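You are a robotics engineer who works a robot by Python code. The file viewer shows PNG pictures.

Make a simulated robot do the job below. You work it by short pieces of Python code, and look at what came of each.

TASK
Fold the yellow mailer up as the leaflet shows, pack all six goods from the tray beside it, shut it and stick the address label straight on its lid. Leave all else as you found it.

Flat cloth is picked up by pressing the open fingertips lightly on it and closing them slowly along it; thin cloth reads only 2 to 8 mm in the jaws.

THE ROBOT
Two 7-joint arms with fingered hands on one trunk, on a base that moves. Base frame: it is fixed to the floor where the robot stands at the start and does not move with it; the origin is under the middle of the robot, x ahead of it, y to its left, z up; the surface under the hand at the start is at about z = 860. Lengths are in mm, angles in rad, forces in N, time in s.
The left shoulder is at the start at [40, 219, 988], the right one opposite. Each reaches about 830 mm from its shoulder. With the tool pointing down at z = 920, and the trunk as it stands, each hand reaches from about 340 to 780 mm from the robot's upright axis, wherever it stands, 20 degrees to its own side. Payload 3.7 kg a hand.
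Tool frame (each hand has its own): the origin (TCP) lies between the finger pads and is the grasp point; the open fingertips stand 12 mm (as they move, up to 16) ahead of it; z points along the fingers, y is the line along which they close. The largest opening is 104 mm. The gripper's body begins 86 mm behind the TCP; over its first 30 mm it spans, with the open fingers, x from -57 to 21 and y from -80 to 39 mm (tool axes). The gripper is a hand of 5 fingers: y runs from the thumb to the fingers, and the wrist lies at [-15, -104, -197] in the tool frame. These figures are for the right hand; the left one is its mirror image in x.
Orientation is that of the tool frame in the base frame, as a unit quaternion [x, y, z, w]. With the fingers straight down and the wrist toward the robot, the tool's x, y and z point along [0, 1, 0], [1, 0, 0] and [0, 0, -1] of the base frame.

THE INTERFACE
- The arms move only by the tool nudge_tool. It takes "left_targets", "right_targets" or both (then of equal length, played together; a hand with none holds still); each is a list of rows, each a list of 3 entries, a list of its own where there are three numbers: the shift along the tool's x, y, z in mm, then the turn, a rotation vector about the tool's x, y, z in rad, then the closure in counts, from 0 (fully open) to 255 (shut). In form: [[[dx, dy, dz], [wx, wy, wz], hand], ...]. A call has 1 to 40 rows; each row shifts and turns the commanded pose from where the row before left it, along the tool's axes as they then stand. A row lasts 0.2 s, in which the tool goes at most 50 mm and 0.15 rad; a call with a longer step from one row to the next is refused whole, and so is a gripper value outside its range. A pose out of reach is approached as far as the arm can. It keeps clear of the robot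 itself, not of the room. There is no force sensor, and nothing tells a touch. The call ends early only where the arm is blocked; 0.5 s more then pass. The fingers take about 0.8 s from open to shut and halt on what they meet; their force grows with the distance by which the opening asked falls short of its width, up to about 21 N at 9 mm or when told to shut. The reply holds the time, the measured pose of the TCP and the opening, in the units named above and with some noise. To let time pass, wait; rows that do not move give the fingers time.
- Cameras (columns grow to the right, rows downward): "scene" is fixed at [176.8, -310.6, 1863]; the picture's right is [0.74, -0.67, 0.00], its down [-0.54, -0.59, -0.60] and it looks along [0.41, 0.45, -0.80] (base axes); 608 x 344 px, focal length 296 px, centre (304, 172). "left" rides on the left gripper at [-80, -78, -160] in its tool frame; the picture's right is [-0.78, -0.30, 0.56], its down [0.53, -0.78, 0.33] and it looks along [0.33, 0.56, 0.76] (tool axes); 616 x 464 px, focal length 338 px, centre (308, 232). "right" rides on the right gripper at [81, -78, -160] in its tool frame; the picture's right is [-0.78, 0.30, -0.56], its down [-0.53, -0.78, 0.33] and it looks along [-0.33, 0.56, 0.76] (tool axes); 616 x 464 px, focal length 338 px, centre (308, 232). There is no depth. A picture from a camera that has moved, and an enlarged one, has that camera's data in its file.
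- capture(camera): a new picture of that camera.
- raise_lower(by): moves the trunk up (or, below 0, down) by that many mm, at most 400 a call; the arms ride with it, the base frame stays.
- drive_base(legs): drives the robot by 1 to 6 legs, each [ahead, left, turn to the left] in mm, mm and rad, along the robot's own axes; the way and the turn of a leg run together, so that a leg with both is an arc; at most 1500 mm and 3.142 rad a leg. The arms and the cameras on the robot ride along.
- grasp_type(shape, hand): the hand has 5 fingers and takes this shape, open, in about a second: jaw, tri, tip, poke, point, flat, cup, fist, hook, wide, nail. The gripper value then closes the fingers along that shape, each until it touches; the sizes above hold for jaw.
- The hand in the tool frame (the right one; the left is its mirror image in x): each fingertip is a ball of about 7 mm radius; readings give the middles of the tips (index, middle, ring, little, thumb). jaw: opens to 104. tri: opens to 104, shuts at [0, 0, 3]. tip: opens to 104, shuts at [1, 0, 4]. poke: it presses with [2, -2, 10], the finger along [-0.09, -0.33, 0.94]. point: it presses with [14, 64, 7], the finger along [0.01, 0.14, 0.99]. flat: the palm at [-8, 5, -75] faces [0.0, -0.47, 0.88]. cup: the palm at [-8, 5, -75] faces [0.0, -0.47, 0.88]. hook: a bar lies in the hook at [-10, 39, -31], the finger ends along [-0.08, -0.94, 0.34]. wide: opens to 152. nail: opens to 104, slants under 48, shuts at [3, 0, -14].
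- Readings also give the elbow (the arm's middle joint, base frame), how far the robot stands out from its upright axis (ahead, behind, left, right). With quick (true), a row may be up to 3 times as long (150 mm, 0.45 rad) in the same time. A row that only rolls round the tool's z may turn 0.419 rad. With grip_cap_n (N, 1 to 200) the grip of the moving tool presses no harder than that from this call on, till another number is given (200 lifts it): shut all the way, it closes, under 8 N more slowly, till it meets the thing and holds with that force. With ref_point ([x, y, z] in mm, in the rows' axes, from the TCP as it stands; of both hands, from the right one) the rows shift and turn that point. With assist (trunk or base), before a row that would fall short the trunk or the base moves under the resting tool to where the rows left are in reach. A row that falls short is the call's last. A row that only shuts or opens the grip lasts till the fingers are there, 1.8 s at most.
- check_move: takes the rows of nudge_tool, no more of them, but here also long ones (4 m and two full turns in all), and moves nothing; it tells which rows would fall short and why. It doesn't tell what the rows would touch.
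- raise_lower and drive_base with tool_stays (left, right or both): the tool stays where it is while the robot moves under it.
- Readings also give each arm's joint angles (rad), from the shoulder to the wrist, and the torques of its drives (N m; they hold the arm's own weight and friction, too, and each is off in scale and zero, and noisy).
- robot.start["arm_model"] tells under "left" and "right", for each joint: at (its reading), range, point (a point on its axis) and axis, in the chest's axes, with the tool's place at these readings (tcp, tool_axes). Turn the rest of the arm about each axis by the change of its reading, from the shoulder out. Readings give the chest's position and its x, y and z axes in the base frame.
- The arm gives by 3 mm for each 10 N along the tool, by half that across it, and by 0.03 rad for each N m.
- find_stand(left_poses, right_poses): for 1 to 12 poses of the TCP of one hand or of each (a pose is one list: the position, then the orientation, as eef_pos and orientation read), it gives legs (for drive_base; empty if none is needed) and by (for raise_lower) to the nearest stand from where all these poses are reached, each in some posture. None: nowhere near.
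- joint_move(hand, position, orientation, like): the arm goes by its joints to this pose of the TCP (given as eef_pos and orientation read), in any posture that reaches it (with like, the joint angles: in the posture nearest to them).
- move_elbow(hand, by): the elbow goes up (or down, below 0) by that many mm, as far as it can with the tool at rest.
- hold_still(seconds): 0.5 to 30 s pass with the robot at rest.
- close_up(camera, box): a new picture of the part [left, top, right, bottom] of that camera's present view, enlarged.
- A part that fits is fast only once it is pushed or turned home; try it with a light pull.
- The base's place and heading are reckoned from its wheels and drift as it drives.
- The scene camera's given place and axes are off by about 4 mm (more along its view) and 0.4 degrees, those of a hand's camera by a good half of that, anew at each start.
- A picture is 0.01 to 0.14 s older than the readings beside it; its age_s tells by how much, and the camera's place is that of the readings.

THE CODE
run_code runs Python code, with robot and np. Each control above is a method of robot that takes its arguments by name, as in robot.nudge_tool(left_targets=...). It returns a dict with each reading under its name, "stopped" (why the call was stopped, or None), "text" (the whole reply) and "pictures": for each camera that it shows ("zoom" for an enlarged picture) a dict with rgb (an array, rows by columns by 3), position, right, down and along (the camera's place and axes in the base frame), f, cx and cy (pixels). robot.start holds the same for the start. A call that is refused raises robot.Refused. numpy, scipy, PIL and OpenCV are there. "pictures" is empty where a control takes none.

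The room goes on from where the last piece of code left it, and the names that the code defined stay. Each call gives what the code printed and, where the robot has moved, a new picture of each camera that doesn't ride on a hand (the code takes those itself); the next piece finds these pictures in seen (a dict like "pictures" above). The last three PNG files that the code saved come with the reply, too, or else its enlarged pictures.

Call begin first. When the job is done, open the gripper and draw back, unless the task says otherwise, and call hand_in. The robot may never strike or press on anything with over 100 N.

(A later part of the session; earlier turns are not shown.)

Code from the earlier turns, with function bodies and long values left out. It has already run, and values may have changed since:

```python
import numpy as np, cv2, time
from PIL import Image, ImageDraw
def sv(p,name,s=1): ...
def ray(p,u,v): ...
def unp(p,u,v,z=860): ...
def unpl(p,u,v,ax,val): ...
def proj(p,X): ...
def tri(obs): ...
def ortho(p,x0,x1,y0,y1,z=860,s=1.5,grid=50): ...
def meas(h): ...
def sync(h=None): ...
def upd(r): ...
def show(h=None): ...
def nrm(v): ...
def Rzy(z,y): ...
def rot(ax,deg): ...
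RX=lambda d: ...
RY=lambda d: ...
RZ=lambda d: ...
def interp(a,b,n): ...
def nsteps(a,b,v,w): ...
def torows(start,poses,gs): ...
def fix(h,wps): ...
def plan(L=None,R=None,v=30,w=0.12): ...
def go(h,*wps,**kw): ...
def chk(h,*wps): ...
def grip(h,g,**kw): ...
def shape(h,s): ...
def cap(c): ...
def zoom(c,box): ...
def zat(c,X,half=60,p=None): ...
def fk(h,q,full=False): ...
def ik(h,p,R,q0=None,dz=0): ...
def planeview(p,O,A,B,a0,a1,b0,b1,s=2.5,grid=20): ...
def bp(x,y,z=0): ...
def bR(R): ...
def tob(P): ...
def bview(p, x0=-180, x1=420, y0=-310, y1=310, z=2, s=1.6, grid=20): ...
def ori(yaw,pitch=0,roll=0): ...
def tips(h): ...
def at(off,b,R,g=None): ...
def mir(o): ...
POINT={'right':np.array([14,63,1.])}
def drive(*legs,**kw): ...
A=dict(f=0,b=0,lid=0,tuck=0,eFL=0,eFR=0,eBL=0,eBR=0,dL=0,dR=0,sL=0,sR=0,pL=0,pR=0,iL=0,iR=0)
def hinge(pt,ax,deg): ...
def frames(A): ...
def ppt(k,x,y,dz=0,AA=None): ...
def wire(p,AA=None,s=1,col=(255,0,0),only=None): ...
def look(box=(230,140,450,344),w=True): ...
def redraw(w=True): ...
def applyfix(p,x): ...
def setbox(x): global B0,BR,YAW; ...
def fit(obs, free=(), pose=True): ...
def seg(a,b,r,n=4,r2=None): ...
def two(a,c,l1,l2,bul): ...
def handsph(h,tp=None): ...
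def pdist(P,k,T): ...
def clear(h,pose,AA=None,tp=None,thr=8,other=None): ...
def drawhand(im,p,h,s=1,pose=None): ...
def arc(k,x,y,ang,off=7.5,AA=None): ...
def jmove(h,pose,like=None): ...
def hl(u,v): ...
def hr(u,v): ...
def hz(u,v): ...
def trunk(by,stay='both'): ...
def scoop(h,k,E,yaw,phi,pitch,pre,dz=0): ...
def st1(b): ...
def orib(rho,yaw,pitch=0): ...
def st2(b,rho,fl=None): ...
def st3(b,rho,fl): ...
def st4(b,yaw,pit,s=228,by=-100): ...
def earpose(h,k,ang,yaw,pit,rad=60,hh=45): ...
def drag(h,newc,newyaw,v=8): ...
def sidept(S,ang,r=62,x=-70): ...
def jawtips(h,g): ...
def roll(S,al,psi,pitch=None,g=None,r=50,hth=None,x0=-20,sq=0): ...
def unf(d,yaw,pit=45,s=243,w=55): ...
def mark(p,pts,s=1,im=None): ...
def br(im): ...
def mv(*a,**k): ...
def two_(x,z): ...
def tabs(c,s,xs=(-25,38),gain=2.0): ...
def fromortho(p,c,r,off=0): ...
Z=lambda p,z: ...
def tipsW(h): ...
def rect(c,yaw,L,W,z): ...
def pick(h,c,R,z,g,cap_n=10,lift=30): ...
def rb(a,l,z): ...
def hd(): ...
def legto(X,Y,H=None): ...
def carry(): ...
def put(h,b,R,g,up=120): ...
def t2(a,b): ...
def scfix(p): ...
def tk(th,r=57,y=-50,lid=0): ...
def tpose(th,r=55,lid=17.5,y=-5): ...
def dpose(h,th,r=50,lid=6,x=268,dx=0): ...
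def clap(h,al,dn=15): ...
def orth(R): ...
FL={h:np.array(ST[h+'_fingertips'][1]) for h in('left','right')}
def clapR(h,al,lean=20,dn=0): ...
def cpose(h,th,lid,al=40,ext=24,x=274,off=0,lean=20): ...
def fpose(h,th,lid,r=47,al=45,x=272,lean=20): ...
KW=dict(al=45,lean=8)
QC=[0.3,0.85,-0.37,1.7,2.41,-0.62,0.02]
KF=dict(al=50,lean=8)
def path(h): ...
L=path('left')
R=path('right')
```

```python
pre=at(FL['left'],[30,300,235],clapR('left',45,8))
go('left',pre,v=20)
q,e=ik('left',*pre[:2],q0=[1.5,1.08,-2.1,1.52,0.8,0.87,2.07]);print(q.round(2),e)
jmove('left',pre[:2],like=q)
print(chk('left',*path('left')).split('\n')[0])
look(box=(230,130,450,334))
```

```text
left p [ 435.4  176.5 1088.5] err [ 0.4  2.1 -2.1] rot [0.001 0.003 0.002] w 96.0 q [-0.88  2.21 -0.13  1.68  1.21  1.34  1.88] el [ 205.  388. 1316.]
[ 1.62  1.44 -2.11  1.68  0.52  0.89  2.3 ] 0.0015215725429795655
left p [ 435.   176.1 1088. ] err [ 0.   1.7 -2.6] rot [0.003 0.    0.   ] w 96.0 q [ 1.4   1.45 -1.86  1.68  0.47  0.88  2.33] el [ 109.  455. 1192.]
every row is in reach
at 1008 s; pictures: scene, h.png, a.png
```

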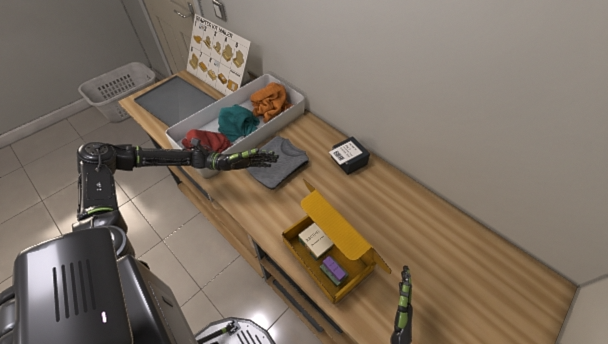

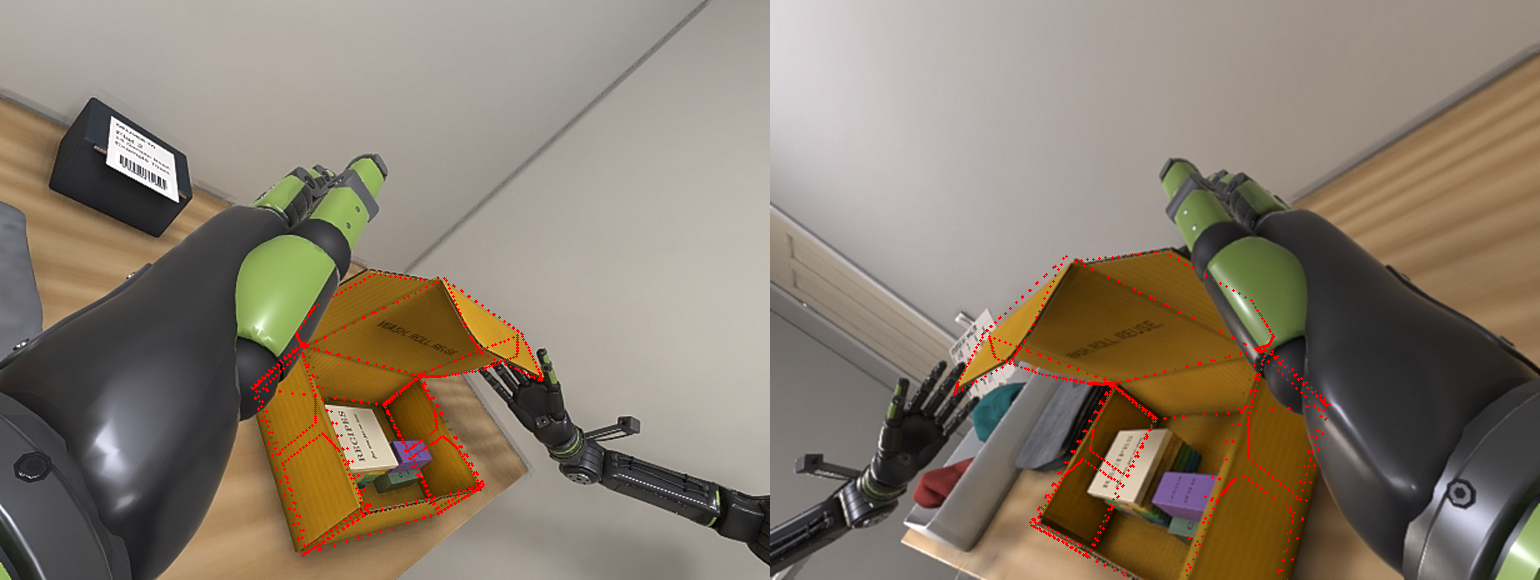

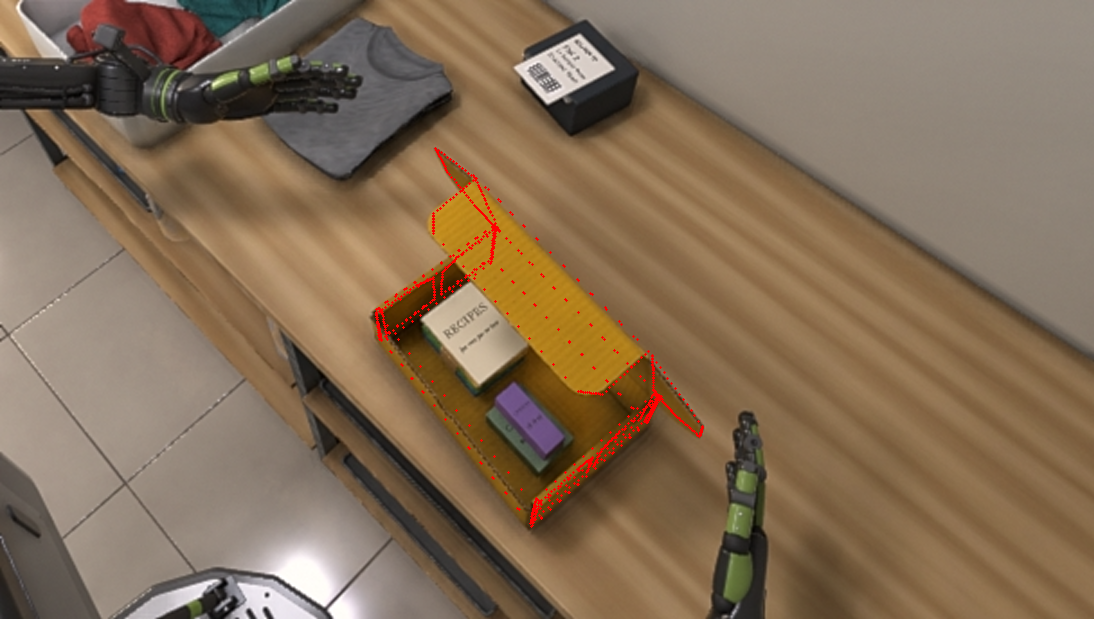

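```python
KW=dict(al=33,lean=12,ext=28)
def path(h):
    return [cpose(h,4,16,off=25,**KW)[0],cpose(h,4,16,off=0,**KW)[0],cpose(h,15,20,**KW)[0],cpose(h,25,22,**KW)[0],cpose(h,38,22,**KW)[0]]
L=path('left');R=path('right')
for h,P in(('left',L),('right',R)):
    t=chk(h,*P).split('\n')[0];print(t,clear(h,P[0],thr=12),'|',clear(h,P[-1],dict(A,dL=38,dR=38,lid=22),thr=12));assert 'every' in t
mv(L=L[:1],R=R[:1],v=15)
mv(L=L[1:],R=R[1:],v=5)
A.update(dL=38,dR=38,lid=22)
look(box=(230,130,450,334))
```

```text
every row is in reach  | dL:f2-0
every row is in reach  | dR:f20
left p [ 491.8   50.8 1041.8] err [-1.3 -0.6  0.5] rot [-0.004  0.003 -0.002] w 96.0 q [ 1.1   1.13 -1.66  1.74  1.14  0.62  1.54] el [ 186.  415. 1134.]
right p [ 464.4 -286.3 1043.6] err [0.2 0.6 1.6] rot [-0.001 -0.004  0.005] w 96.1 q [ 1.32  1.08 -1.93  1.67  1.15  0.72  1.61] el [ 101. -572. 1159.]
left p [ 430.1   24.2 1020.6] err [-1.7  3.1  0.3] rot [ 0.001 -0.001  0.006] w 0.0 q [ 0.96  1.16 -1.65  1.93  1.33  0.65  1.19] el [ 170.  419. 1124.]
right p [ 407.8 -245.8 1022.1] err [-0.9  1.1  1.1] rot [-0.002  0.001 -0.002] w 96.1 q [ 1.19  1.13 -1.9   1.88  1.3   0.73  1.3 ] el [  86. -574. 1145.]
at 1014 s; pictures: scene, h.png, a.png
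```

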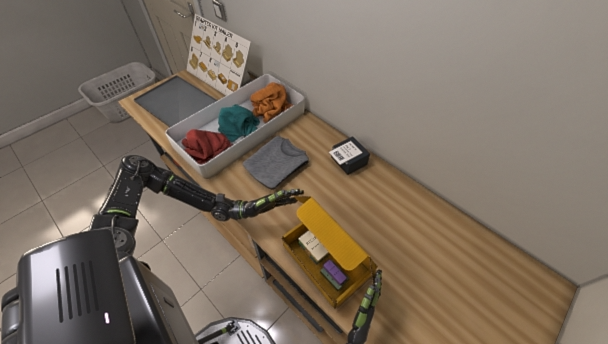

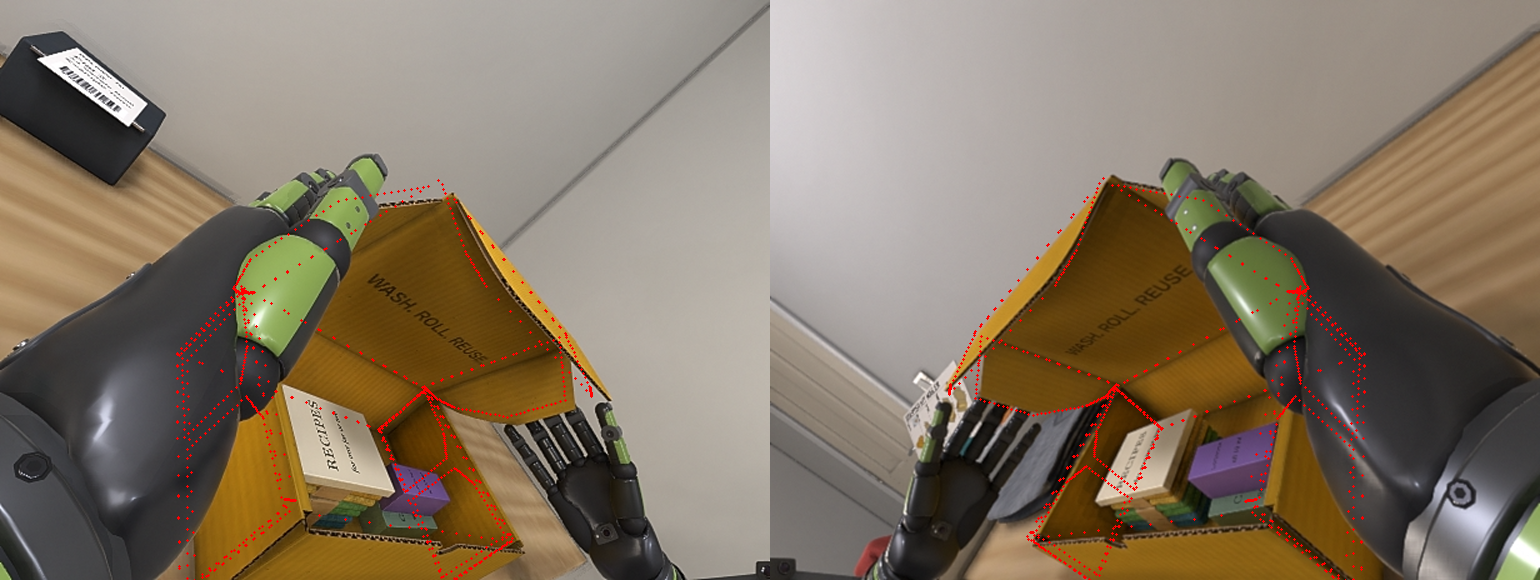

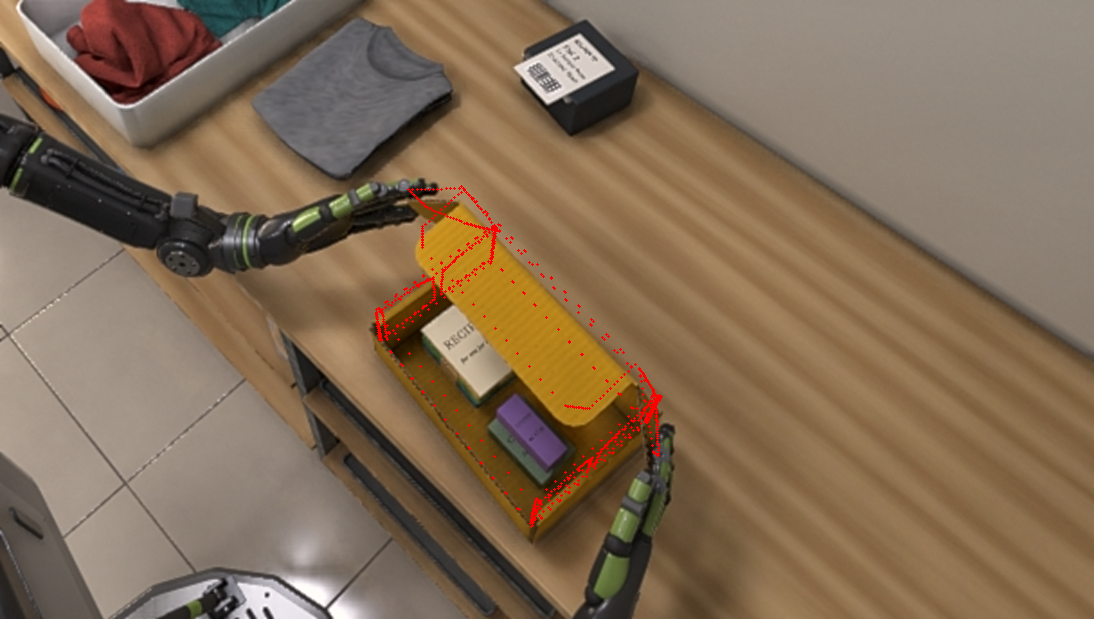

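```python
obs=[hl(452,194)+('lid',335,123.5),hl(574,408)+('dR',303,-192),hl(426,391)+('b',165.5,-128),hl(523,551)+('sR',-87.5,-212.5),hl(305,522)+('sL',-87.5,212.5),
 hr(1112,176)+('lid',335,-123.5),hr(982,400)+('dL',303,192),hr(1117,385)+('b',165.5,128),hr(1036,541)+('sL',-87.5,212.5),hr(1272,512)+('sR',-87.5,-212.5),
 hz(535,543)+('base',-87.5,-134.5),hz(372,328)+('sL',-87.5,212.5),hz(636,381)+('lid',335,-123.5)]
fit(obs,free=['lid','dL','dR'],pose=True);redraw()
print(tips('left').round(),tips('right').round())
for k,s in(('dL',1),('dR',-1)): print(ppt(k,303,s*192).round(),ppt(k,238,s*192).round())
```

```text
fit [ 482.6 -128.2] -4.65 {'lid': np.float64(22.9), 'dL': np.float64(34.5), 'dR': np.float64(37.4)} res [ 0.1  2.8 -2.1  0.2  4.1  2.2 -1.9 -5.1  0.2 -2.1 -3.  -1.9 -5.1 -0.6  1.7  1.9 -5.3  0.8  0.1  2.1  0.5 -2.2  3.4 -4.6  3.5  0.8]
[[ 22. 186. 192.]
 [ 37. 183. 172.]
 [ 30. 181. 148.]
 [ 16. 194. 121.]
 [-27. 203. 211.]] [[  22. -162.  193.]
 [  38. -158.  172.]
 [  33. -165.  150.]
 [  14. -171.  123.]
 [ -25. -178.  212.]]
[ -3. 180. 192.] [ 23. 180. 132.]
[  -5. -178.  191.] [  20. -178.  131.]
at 1014 s; pictures: h.png, a.png
```

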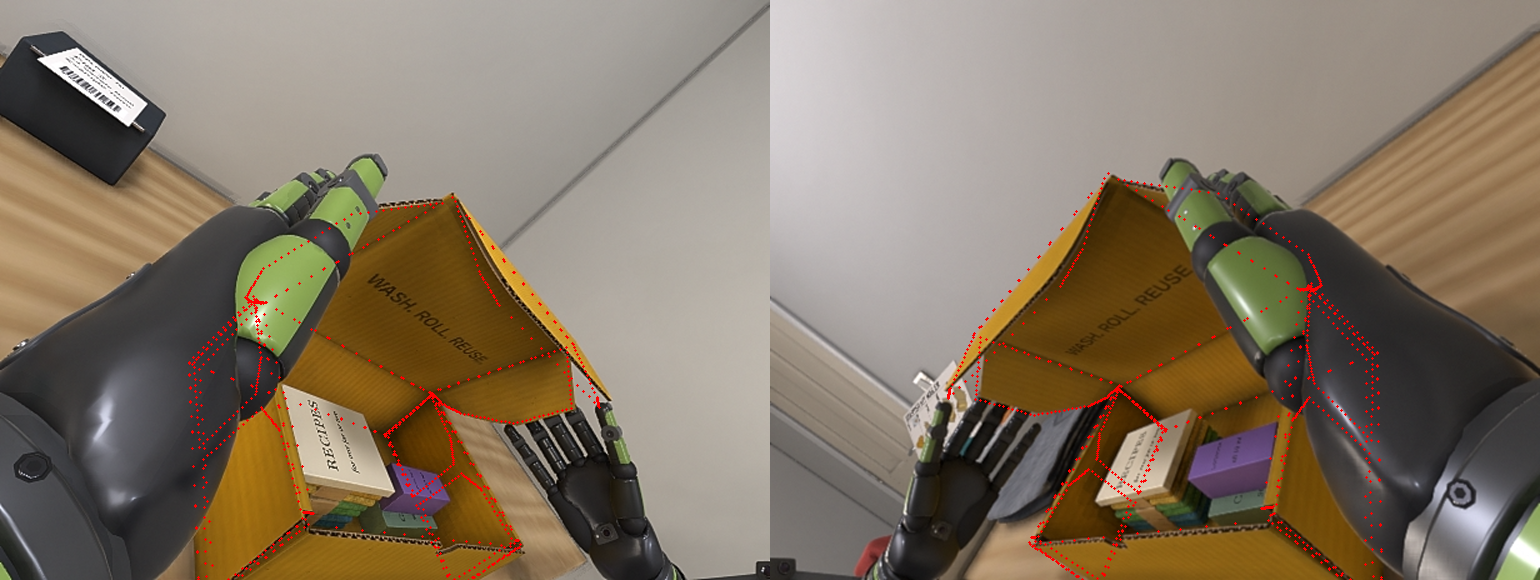

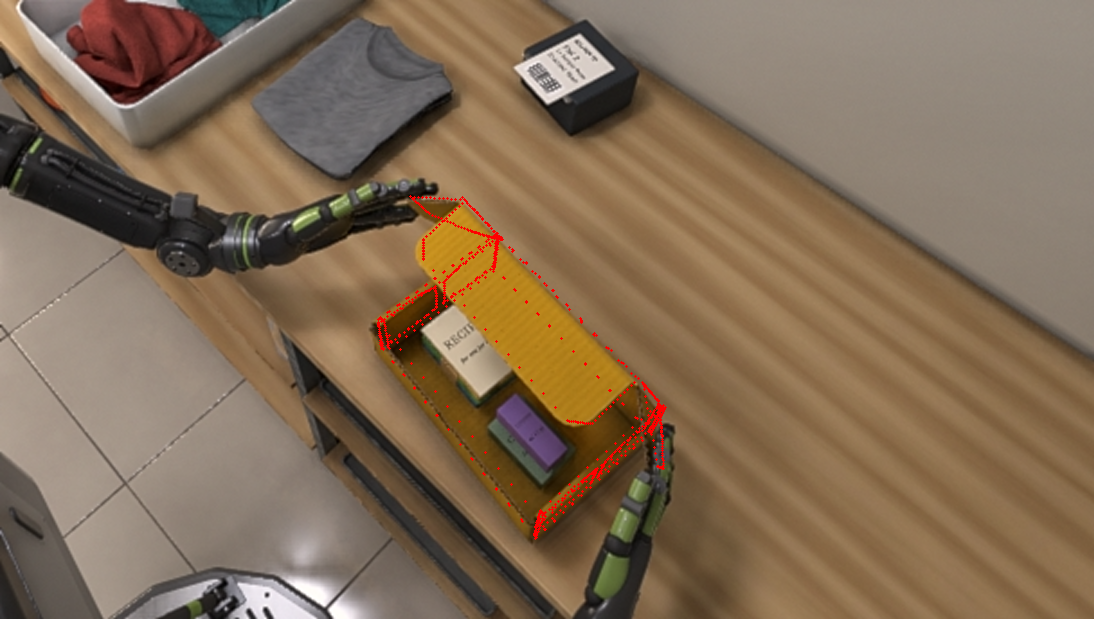

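```python
KF=dict(al=36,lean=12,x=270)
def path(h): return [cpose(h,52,22,**KW)[0],fpose(h,65,21,r=43,**KF)[0],fpose(h,78,20,r=44,**KF)[0]]
L=path('left');R=path('right')
for h,P in(('left',L),('right',R)):
    t=chk(h,*P).split('\n')[0];print(t,[tob(p[0]+p[1]@FL[h]).round() for p in P]);assert 'every' in t
mv(L=L,R=R,v=5)
A.update(dL=78,dR=78,lid=20)
look(box=(230,130,450,334));print(tips('left').round(),tips('right').round())
```

```text
every row is in reach [array([ 23., 157., 167.]), array([ 16., 149., 165.]), array([ 12., 141., 165.])]
every row is in reach [array([  23., -157.,  167.]), array([  16., -149.,  165.]), array([  12., -141.,  165.])]
left p [ 400.4   -9.2 1011.1] err [ 0.1  0.7 -2.3] rot [0.004 0.003 0.014] w 96.1 q [ 0.91  1.12 -1.64  2.    1.38  0.63  1.05] el [ 173.  411. 1111.]
right p [ 382.3 -234.6 1015.1] err [ 0.9 -1.7  0.9] rot [-0.007 -0.008 -0.013] w 0.1 q [ 1.16  1.15 -1.91  1.93  1.25  0.73  1.27] el [  74. -577. 1145.]
[[ -5. 145. 181.]
 [ 13. 144. 162.]
 [  6. 145. 138.]
 [-10. 156. 112.]
 [-52. 165. 202.]] [[  -2. -149.  188.]
 [  13. -147.  168.]
 [   9. -151.  145.]
 [ -10. -159.  118.]
 [ -50. -166.  206.]]
at 1017 s; pictures: scene, h.png, a.png
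```

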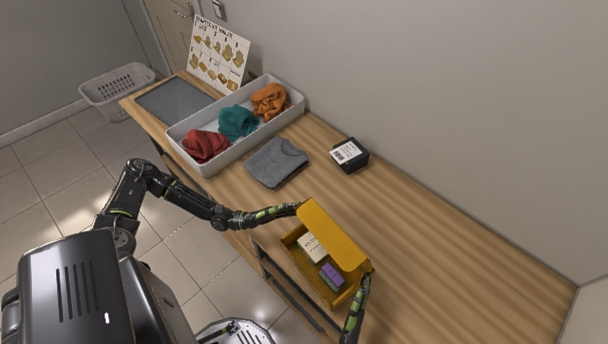

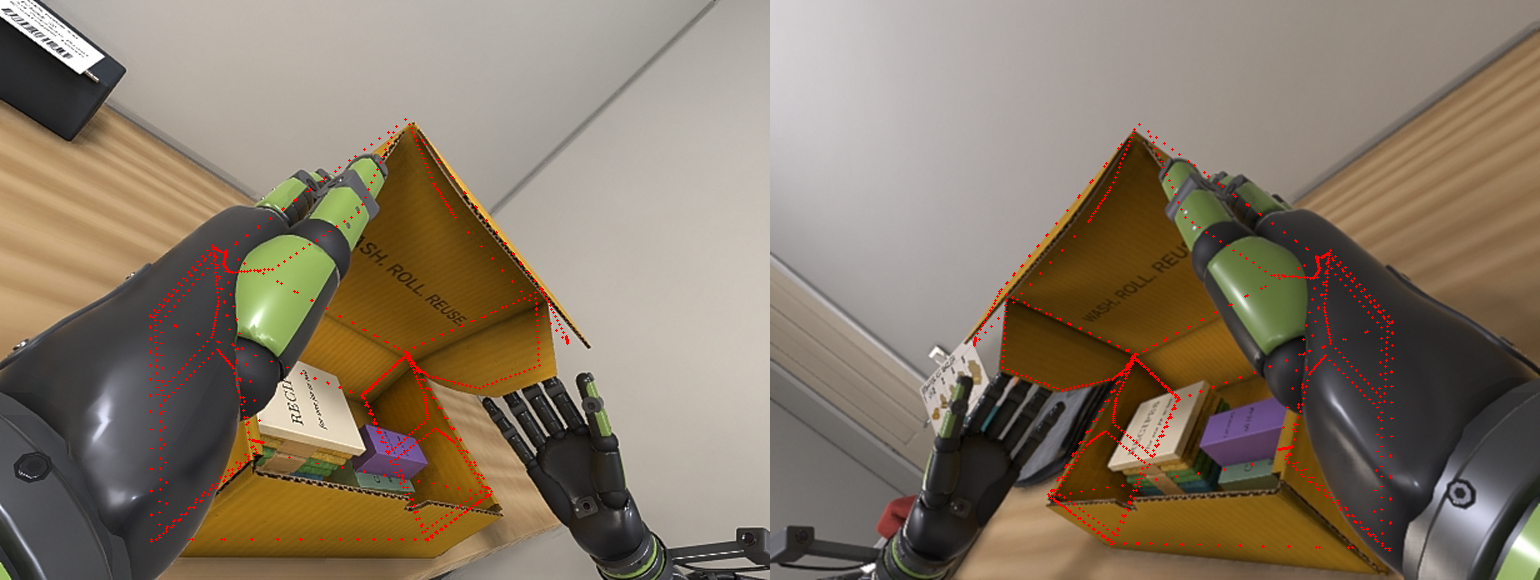

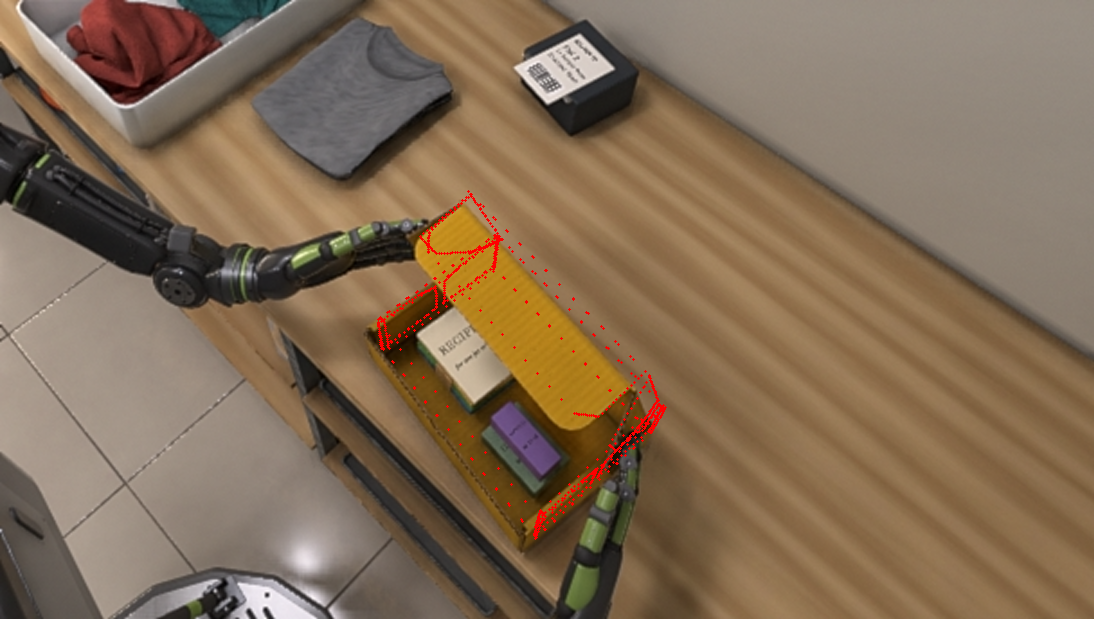

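```python
obs=[hl(413,125)+('lid',335,123.5),hl(556,374)+('dR',303,-192),hl(503,515)+('sR',-87.5,-212.5),hl(440,556)+('base',-87.5,-134.5),hl(545,300)+('lid',335,-123.5),hl(590,347)+('tuck',401,-113),
 hr(1134,130)+('lid',335,-123.5),hr(1002,372)+('dL',303,192),hr(1134,357)+('b',165.5,128),hr(1049,503)+('sL',-87.5,212.5),hr(1281,480)+('sR',-87.5,-212.5),hr(1010,297)+('lid',335,123.5),
 hz(523,553)+('base',-87.5,-134.5),hz(366,332)+('sL',-87.5,212.5),hz(633,388)+('lid',335,-123.5)]
fit(obs,free=['lid','tuck'],pose=True)
def flapc(h):
    s=1 if h=='left' else -1;T=frames(A)['lid'];Q=(tips(h)-T[:3,3])@T[:3,:3]
    dx=Q[:,2]-1.5;dy=s*Q[:,1]-123.5;r=np.hypot(dx,dy)
    return np.c_[Q[:,0],np.sqrt(np.maximum(r*r-72,0)),np.degrees(np.arctan2(dx,dy)+np.arcsin(np.minimum(1,8.5/r)))].round()[:4].tolist()
print(flapc('left'),flapc('right'));redraw()
```

```text
fit [ 471.7 -130.2] -6.59 {'lid': np.float64(19.5), 'tuck': np.float64(78.1)} res [ 0.3  0.9 -4.5  2.3 -1.6 -5.6 -3.3  1.3  6.2 -0.5  0.2  0.3 -1.5 -2.7 -2.5 -1.4  1.2  1.1 -3.3 -1.6  0.9  3.4 -9.9 -3.4  1.1 -2.3  4.2 -5.1  5.  -0. ]
[[289.0, 52.0, 72.0], [265.0, 43.0, 68.0], [245.0, 56.0, 73.0], [225.0, 83.0, 71.0]] [[291.0, 40.0, 68.0], [268.0, 31.0, 68.0], [247.0, 43.0, 68.0], [228.0, 71.0, 70.0]]
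at 1017 s; pictures: h.png, a.png
```

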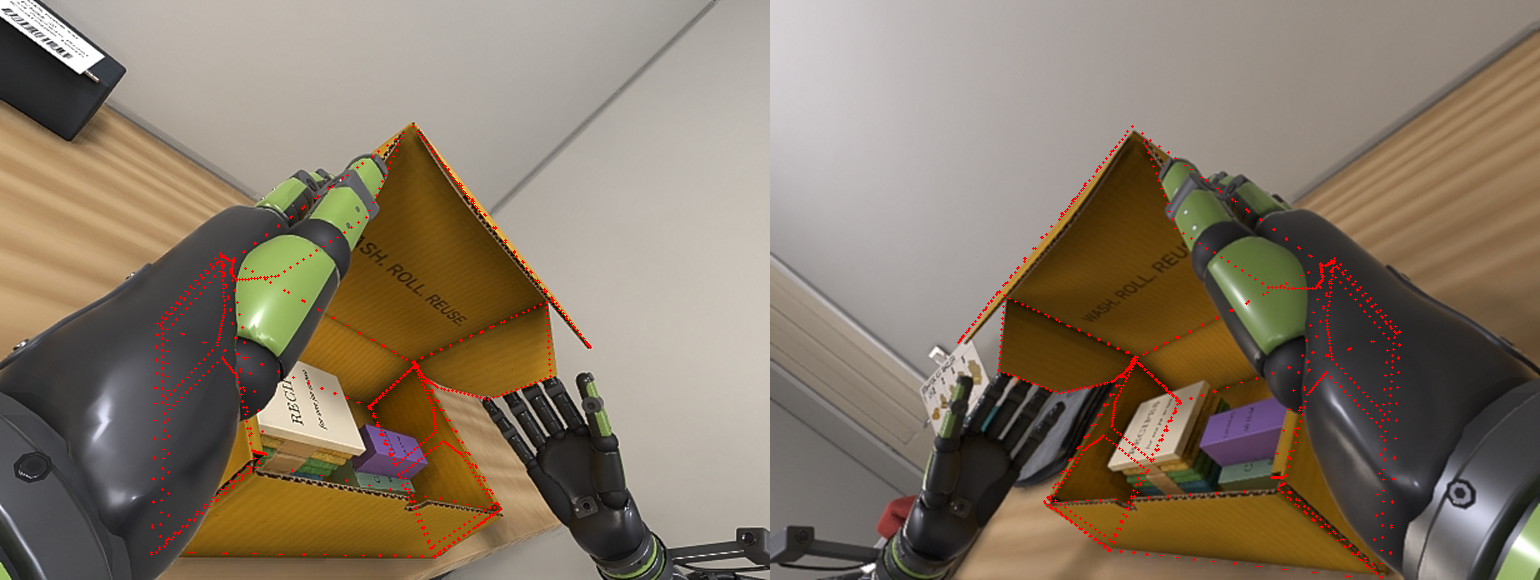

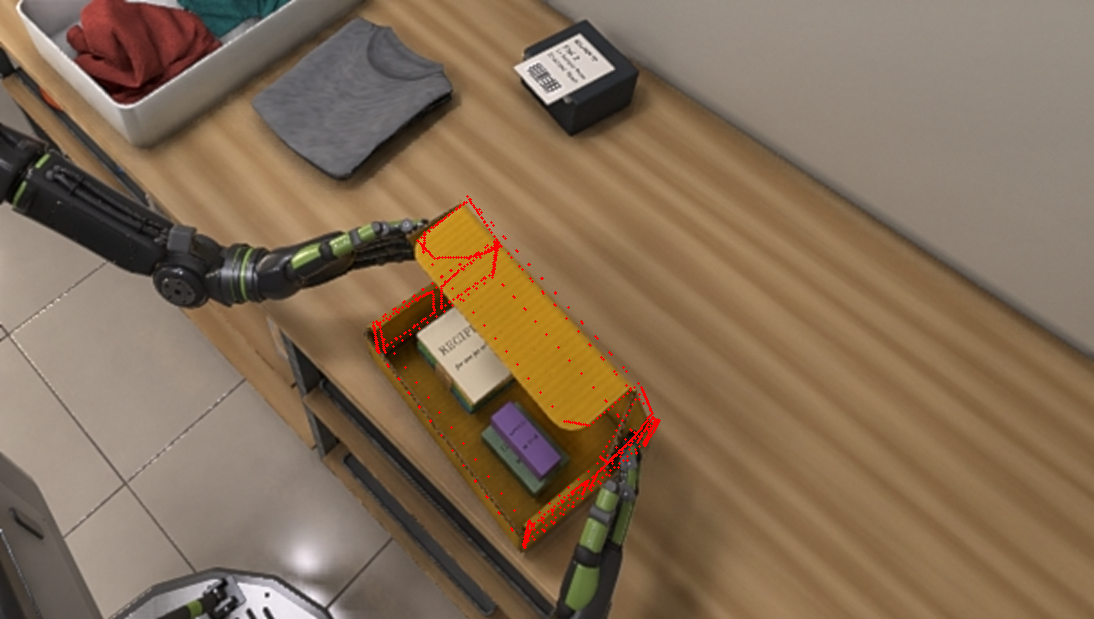

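```python
def fp(h,th,lid,r,al): return fpose(h,th,lid,r=r,al=al,lean=12,x=268)[0]
L=[fp('left',88,19,43,39),fp('left',102,18,44,43),fp('left',116,17,45,47)]
R=[fp('right',88,19,33,39),fp('right',102,18,37,43),fp('right',116,17,41,47)]
for h,P in(('left',L),('right',R)):
    t=chk(h,*P).split('\n')[0];print(t,clear(h,P[-1],dict(A,dL=116,dR=116,lid=17),thr=12));assert 'every' in t
mv(L=L,R=R,v=5)
A.update(dL=110,dR=110,lid=17)
look(box=(230,130,450,334));print(flapc('left'),flapc('right'))
```

```text
every row is in reach dL:f10
every row is in reach dR:f13
left p [ 392.8  -17.1 1013.2] err [ 1.7  1.  -0.4] rot [0.002 0.004 0.011] w 0.0 q [ 1.09  1.1  -1.77  1.9   0.97  0.61  1.51] el [ 193.  408. 1129.]
right p [ 370.9 -226.2 1015.4] err [ 0.6 -1.9 -0.1] rot [-0.005  0.002 -0.011] w 0.1 q [ 1.26  1.14 -1.98  1.89  1.    0.71  1.53] el [  84. -579. 1157.]
[[290.0, 50.0, 105.0], [267.0, 41.0, 113.0], [245.0, 53.0, 105.0], [225.0, 75.0, 90.0]] [[292.0, 47.0, 100.0], [269.0, 37.0, 106.0], [247.0, 50.0, 100.0], [228.0, 73.0, 86.0]]
at 1019 s; pictures: scene, h.png, a.png
```

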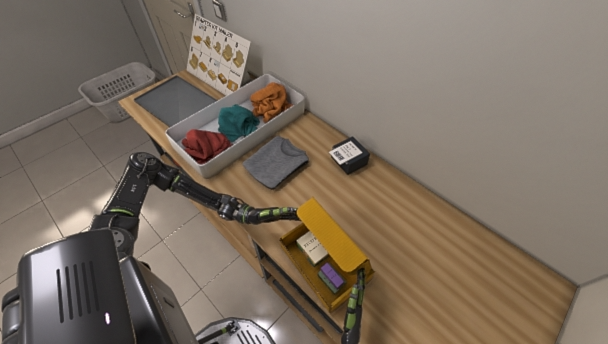

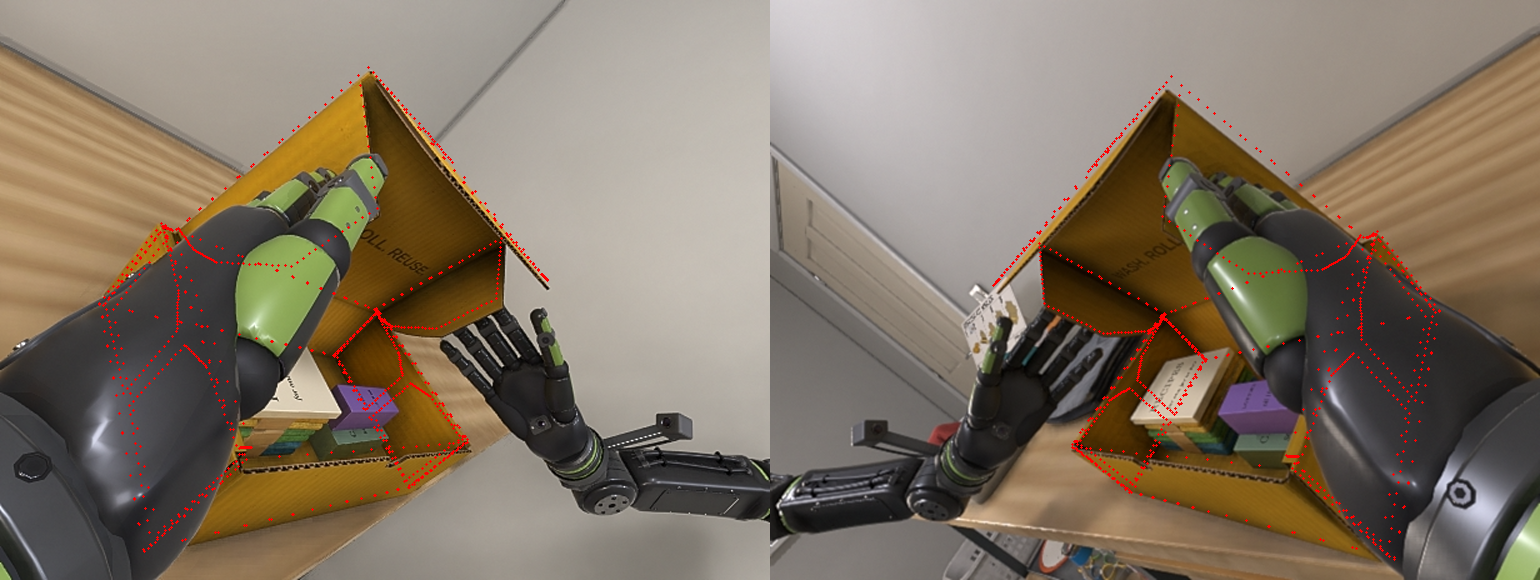

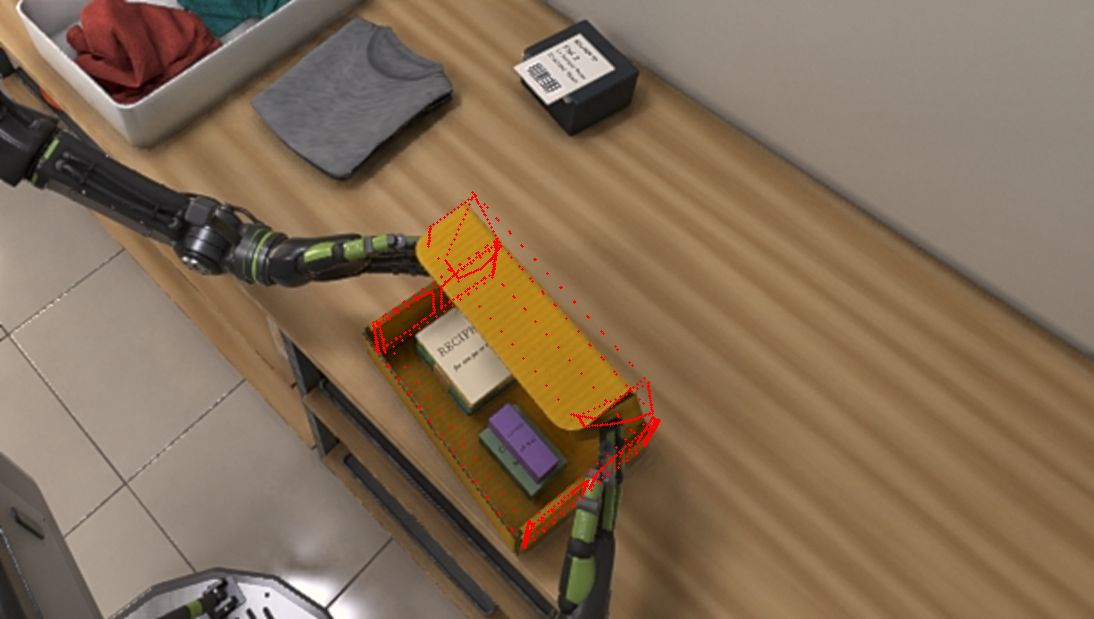

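```python
L=[fp('left',128,17,45,50),fp('left',140,17,45,53)]
R=[fp('right',130,17,43,50),fp('right',144,17,44,53)]
for h,P in(('left',L),('right',R)):
    t=chk(h,*P).split('\n')[0];print(t,clear(h,P[-1],dict(A,dL=140,dR=140,lid=17),thr=12));assert 'every' in t
mv(L=L,R=R,v=5)
upd(robot.hold_still(seconds=2))
A.update(dL=135,dR=135,lid=17)
look(box=(230,130,450,334));print(flapc('left'),flapc('right'));sv(np.array(Image.open('h.png')),'b.png')
mv(L=[fp('left',110,18,46,50),fp('left',60,18,50,50)],R=[fp('right',110,18,46,50),fp('right',60,18,50,50)],v=10)
A.update(dL=90,dR=90,lid=17)
look(box=(230,130,450,334))
```

```text
every row is in reach dL:f1-0
every row is in reach dR:f1-2
left p [ 398.6  -23.3 1015.4] err [ 0.2  1.4 -0.7] rot [-0.005  0.003  0.011] w 0.0 q [ 1.2   1.04 -1.84  1.81  0.81  0.65  1.72] el [ 210.  396. 1139.]
right p [ 377.1 -215.8 1017.3] err [-1.4  0.4 -0.5] rot [-0.001  0.002 -0.007] w 0.1 q [ 1.34  1.07 -2.03  1.8   0.87  0.74  1.7 ] el [ 105. -568. 1163.]
[[292.0, 47.0, 128.0], [268.0, 46.0, 140.0], [247.0, 49.0, 127.0], [226.0, 65.0, 104.0]] [[292.0, 45.0, 129.0], [269.0, 42.0, 143.0], [247.0, 47.0, 128.0], [228.0, 63.0, 103.0]]
left p [ 398.9   32.3 1012.5] err [-1.   1.  -1.4] rot [ 0.002  0.005 -0.003] w 0.0 q [ 1.24  1.16 -1.92  1.79  0.76  0.76  1.79] el [ 184.  420. 1153.]
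right p [ 364.6 -271.9 1016.2] err [0.2 0.4 1.5] rot [-0.009 -0.001  0.006] w 0.1 q [ 1.4   1.19 -2.12  1.78  0.8   0.84  1.78] el [  70. -583. 1173.]
at 1024 s; pictures: scene, b.png, h.png, a.png
```

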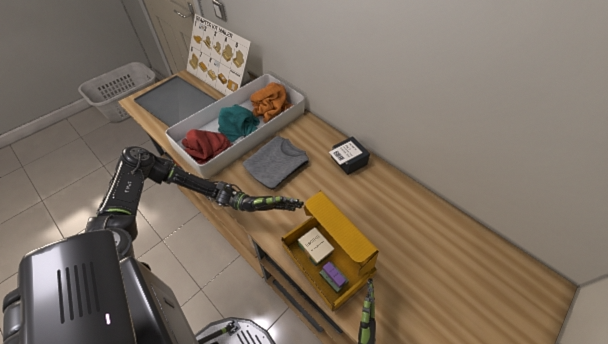

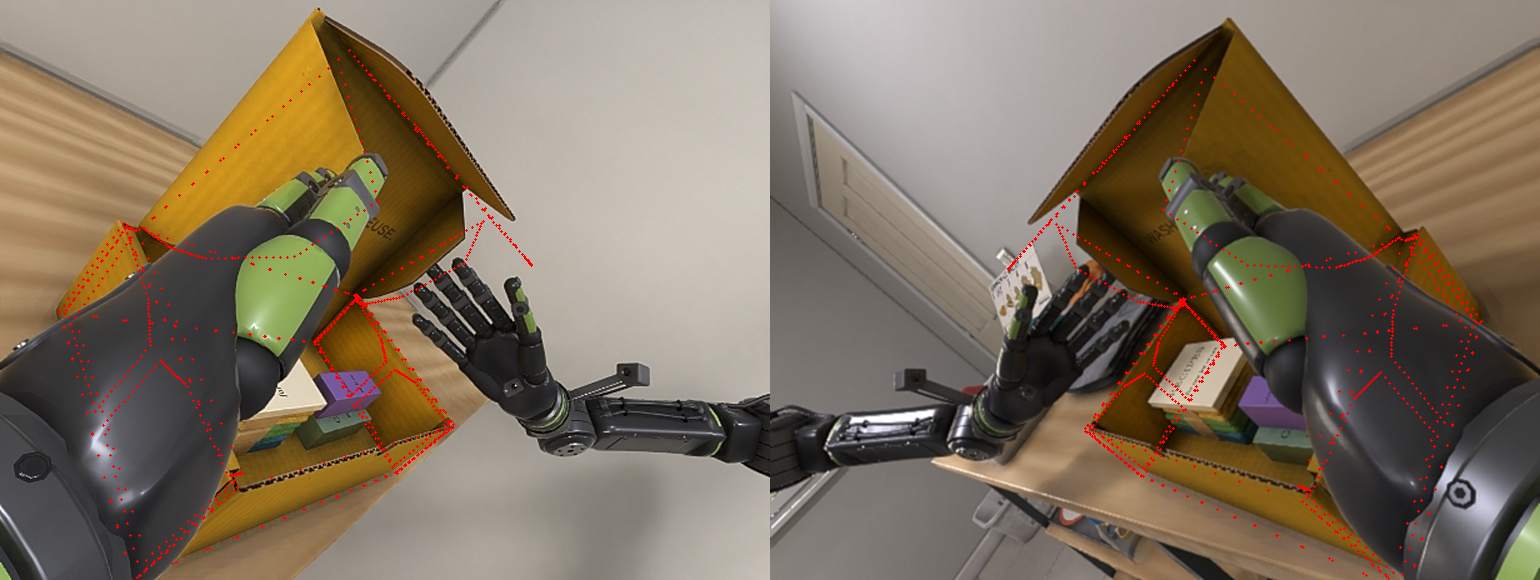

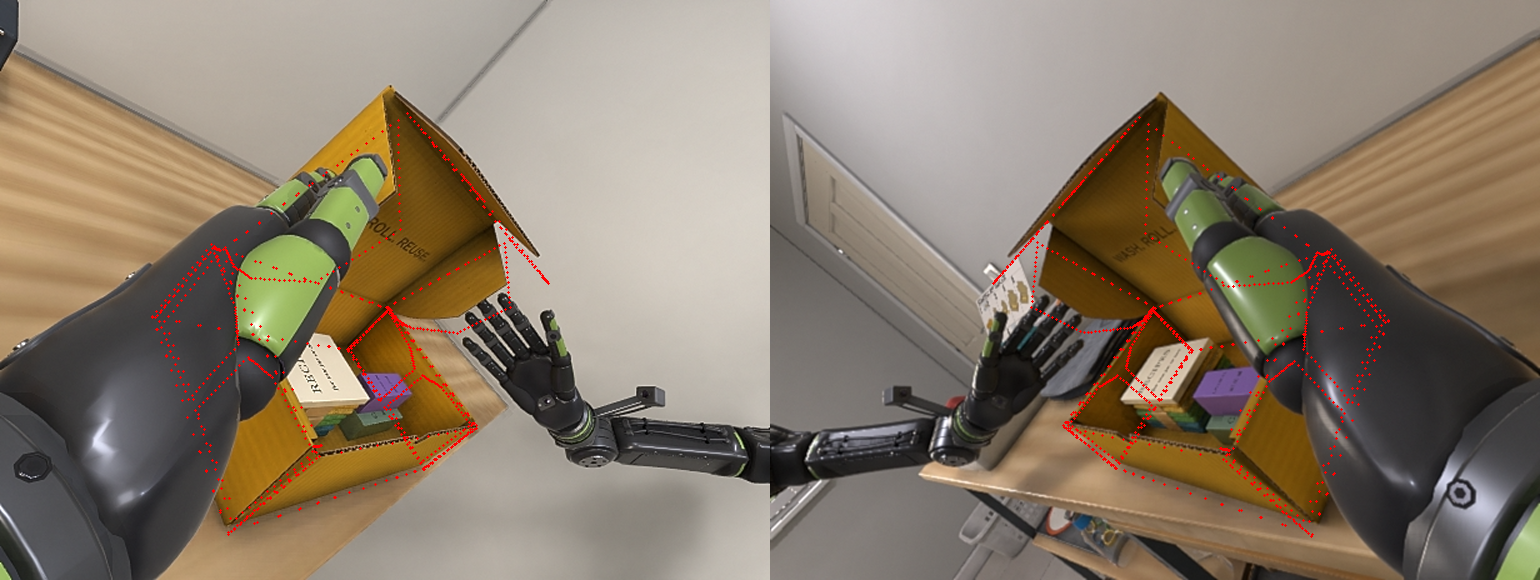

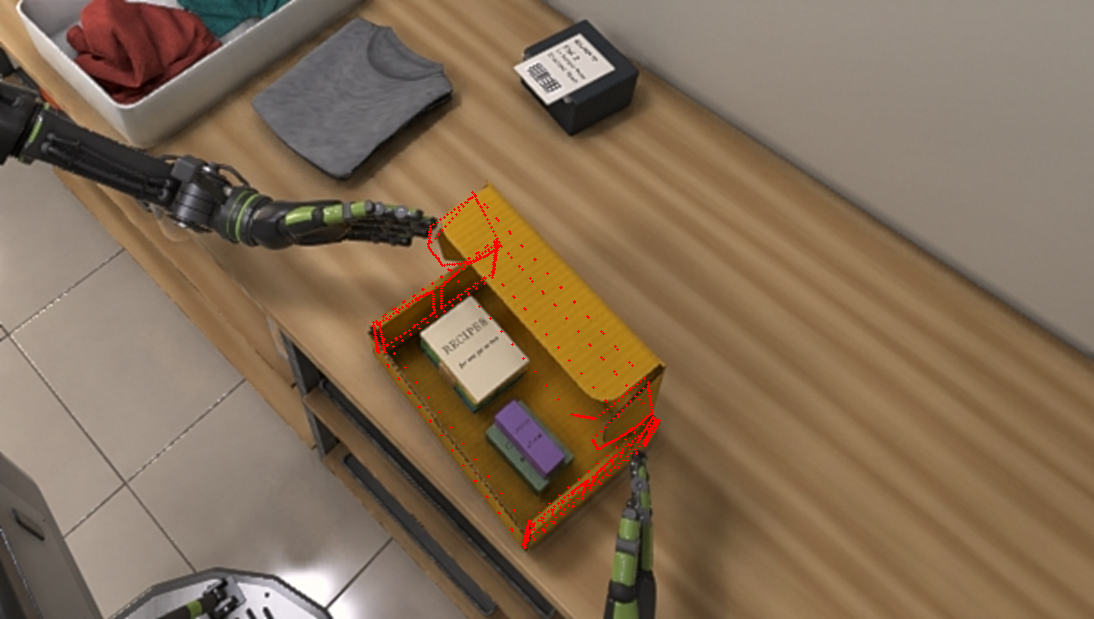

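```python
obs=[hl(391,88)+('lid',335,123.5),hl(396,190)+('dL',303,192),hl(504,285)+('dR',303,-192),hl(455,316)+('dR',238,-192),hl(475,425)+('sR',-87.5,-212.5),hl(497,222)+('lid',335,-123.5),hl(538,253)+('tuck',401,-113),hl(387,307)+('b',165.5,-128),hl(315,454)+('sL',-87.5,212.5),hl(226,524)+('base',-87.5,134.5),
 hr(1160,93)+('lid',335,-123.5),hr(1039,287)+('dL',303,192),hr(1083,316)+('dL',238,192),hr(1153,307)+('b',165.5,128),hr(1065,424)+('sL',-87.5,212.5),hr(1229,449)+('sR',-87.5,-212.5),hr(1050,224)+('lid',335,123.5),hr(1008,252)+('tuck',401,113),hr(1319,522)+('base',-87.5,-134.5),
 hz(527,550)+('base',-87.5,-134.5),hz(370,331)+('sL',-87.5,212.5),hz(664,366)+('lid',335,-123.5),hz(487,183)+('lid',335,123.5),hz(439,232)+('dL',303,192),hz(445,259)+('dL',238,192),hz(604,437)+('dR',238,-192)]
fit(obs,free=['lid','tuck','dL','dR'],pose=True);redraw()
```

```text
fit [ 475.7 -130.9] -6.14 {'lid': np.float64(9.2), 'tuck': np.float64(78.8), 'dL': np.float64(88.3), 'dR': np.float64(94.0)} res [ 0.1 -0.6  0.6  1.6  1.  -0.6  0.8  1.2 -0.7 -2.5  0.6 -0.6  0.6  1.8 -1.1 -1.1  0.2 -5.2  0.7  4.  -2.5 -2.3 -3.9 -0.5 -0.4  2.8  1.1  0.2  0.8 -0.9  2.1
 -1.  -5.  -1.6 -4.1  2.9 -1.3  5.6  1.3 -2.   3.6 -5.   4.1 -2.3  3.2 -3.7  1.8 -1.7  2.4 -2.7  1.2 -1.9]
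at 1024 s; pictures: h.png, a.png
```

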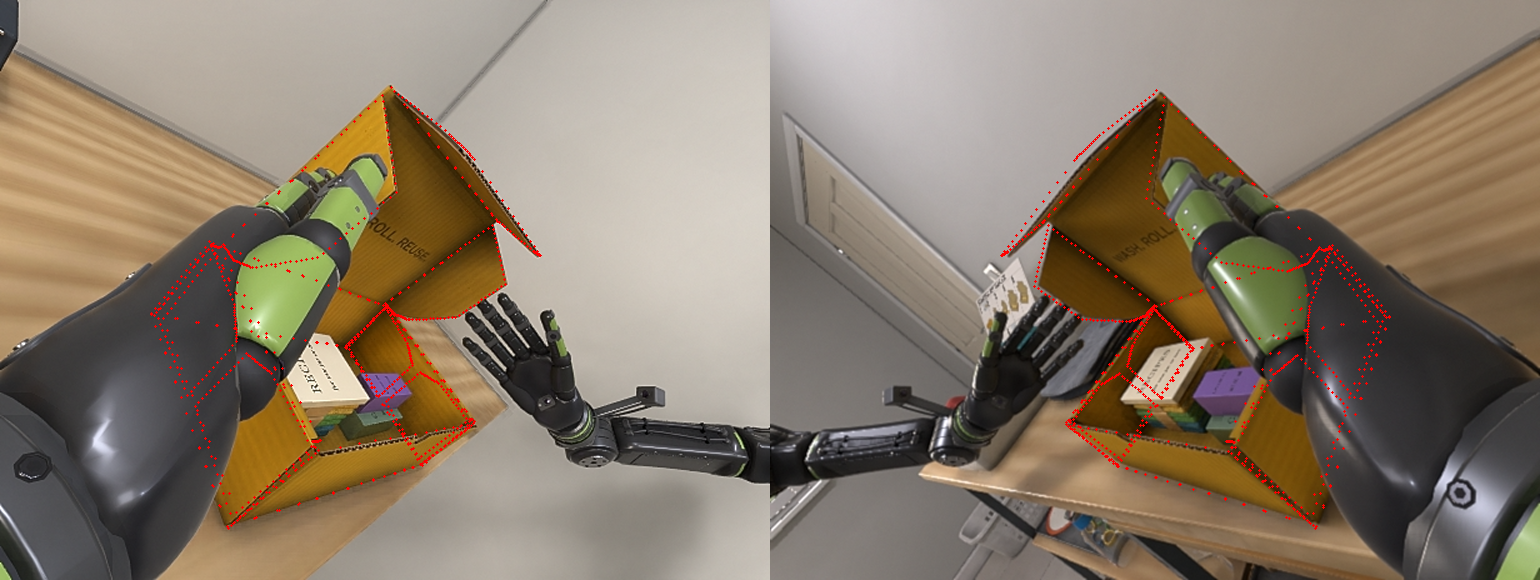

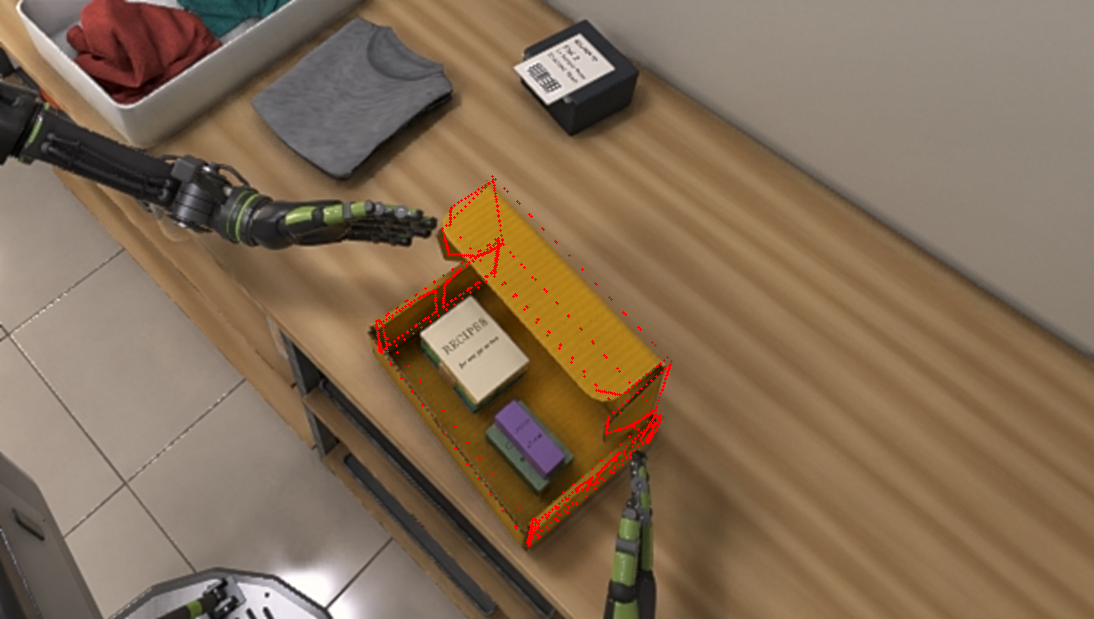

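```python
mv(L=[at(FL['left'],[0,290,240],clapR('left',45,8))],R=[at(FL['right'],[0,-290,240],clapR('right',45,8))],v=25)
drive([-90,0,0])
shape('left','point');shape('right','point')
QN=[1.4,0.95,-1.1,1.9,1.3,-1.3,0.6]
for h,s in(('left',1),('right',-1)):
    ps=at(POINT[h],[-60,s*270,250],ori(-s*35,15,0))
    q,e=ik(h,*ps[:2],q0=QN);print(q.round(2),e)
    jmove(h,ps[:2],like=q)
look(box=(230,130,450,334))
```

```text
left p [ 398.1  154.9 1093.5] err [-0.5 -1.  -2.1] rot [ 0.002  0.005 -0.   ] w 0.0 q [ 1.43  1.53 -1.9   1.84  0.46  0.82  2.31] el [  86.  460. 1198.]
right p [ 337.4 -395.6 1097.3] err [-1.3  0.4  0.8] rot [-0.004 -0.001 -0.   ] w 0.1 q [ 1.64  1.56 -2.09  1.77  0.41  0.9   2.37] el [ -39. -602. 1201.]
base [-132.0, -51.8, -0.11]
[ 1.22  1.3  -1.    1.84  1.65 -0.92 -0.13] 0.00308554282719177
left p [ 407.5  194.4 1092. ] err [-0.2 -0.1 -0.8] rot [ 0.004  0.001 -0.003] w 0.0 q [ 1.26  1.31 -1.04  1.84  1.66 -0.92 -0.14] el [  54.  451. 1188.]
[ 1.21  1.35 -0.99  1.78  1.74 -0.93 -0.24] 0.0035619185170825862
right p [ 339.4 -435.1 1090.8] err [ 0.6  0.  -1.7] rot [-0.     0.008 -0.001] w 96.1 q [ 1.35  1.36 -1.12  1.78  1.77 -0.92 -0.24] el [ -67. -590. 1186.]
at 1037 s; pictures: scene, h.png, a.png
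```

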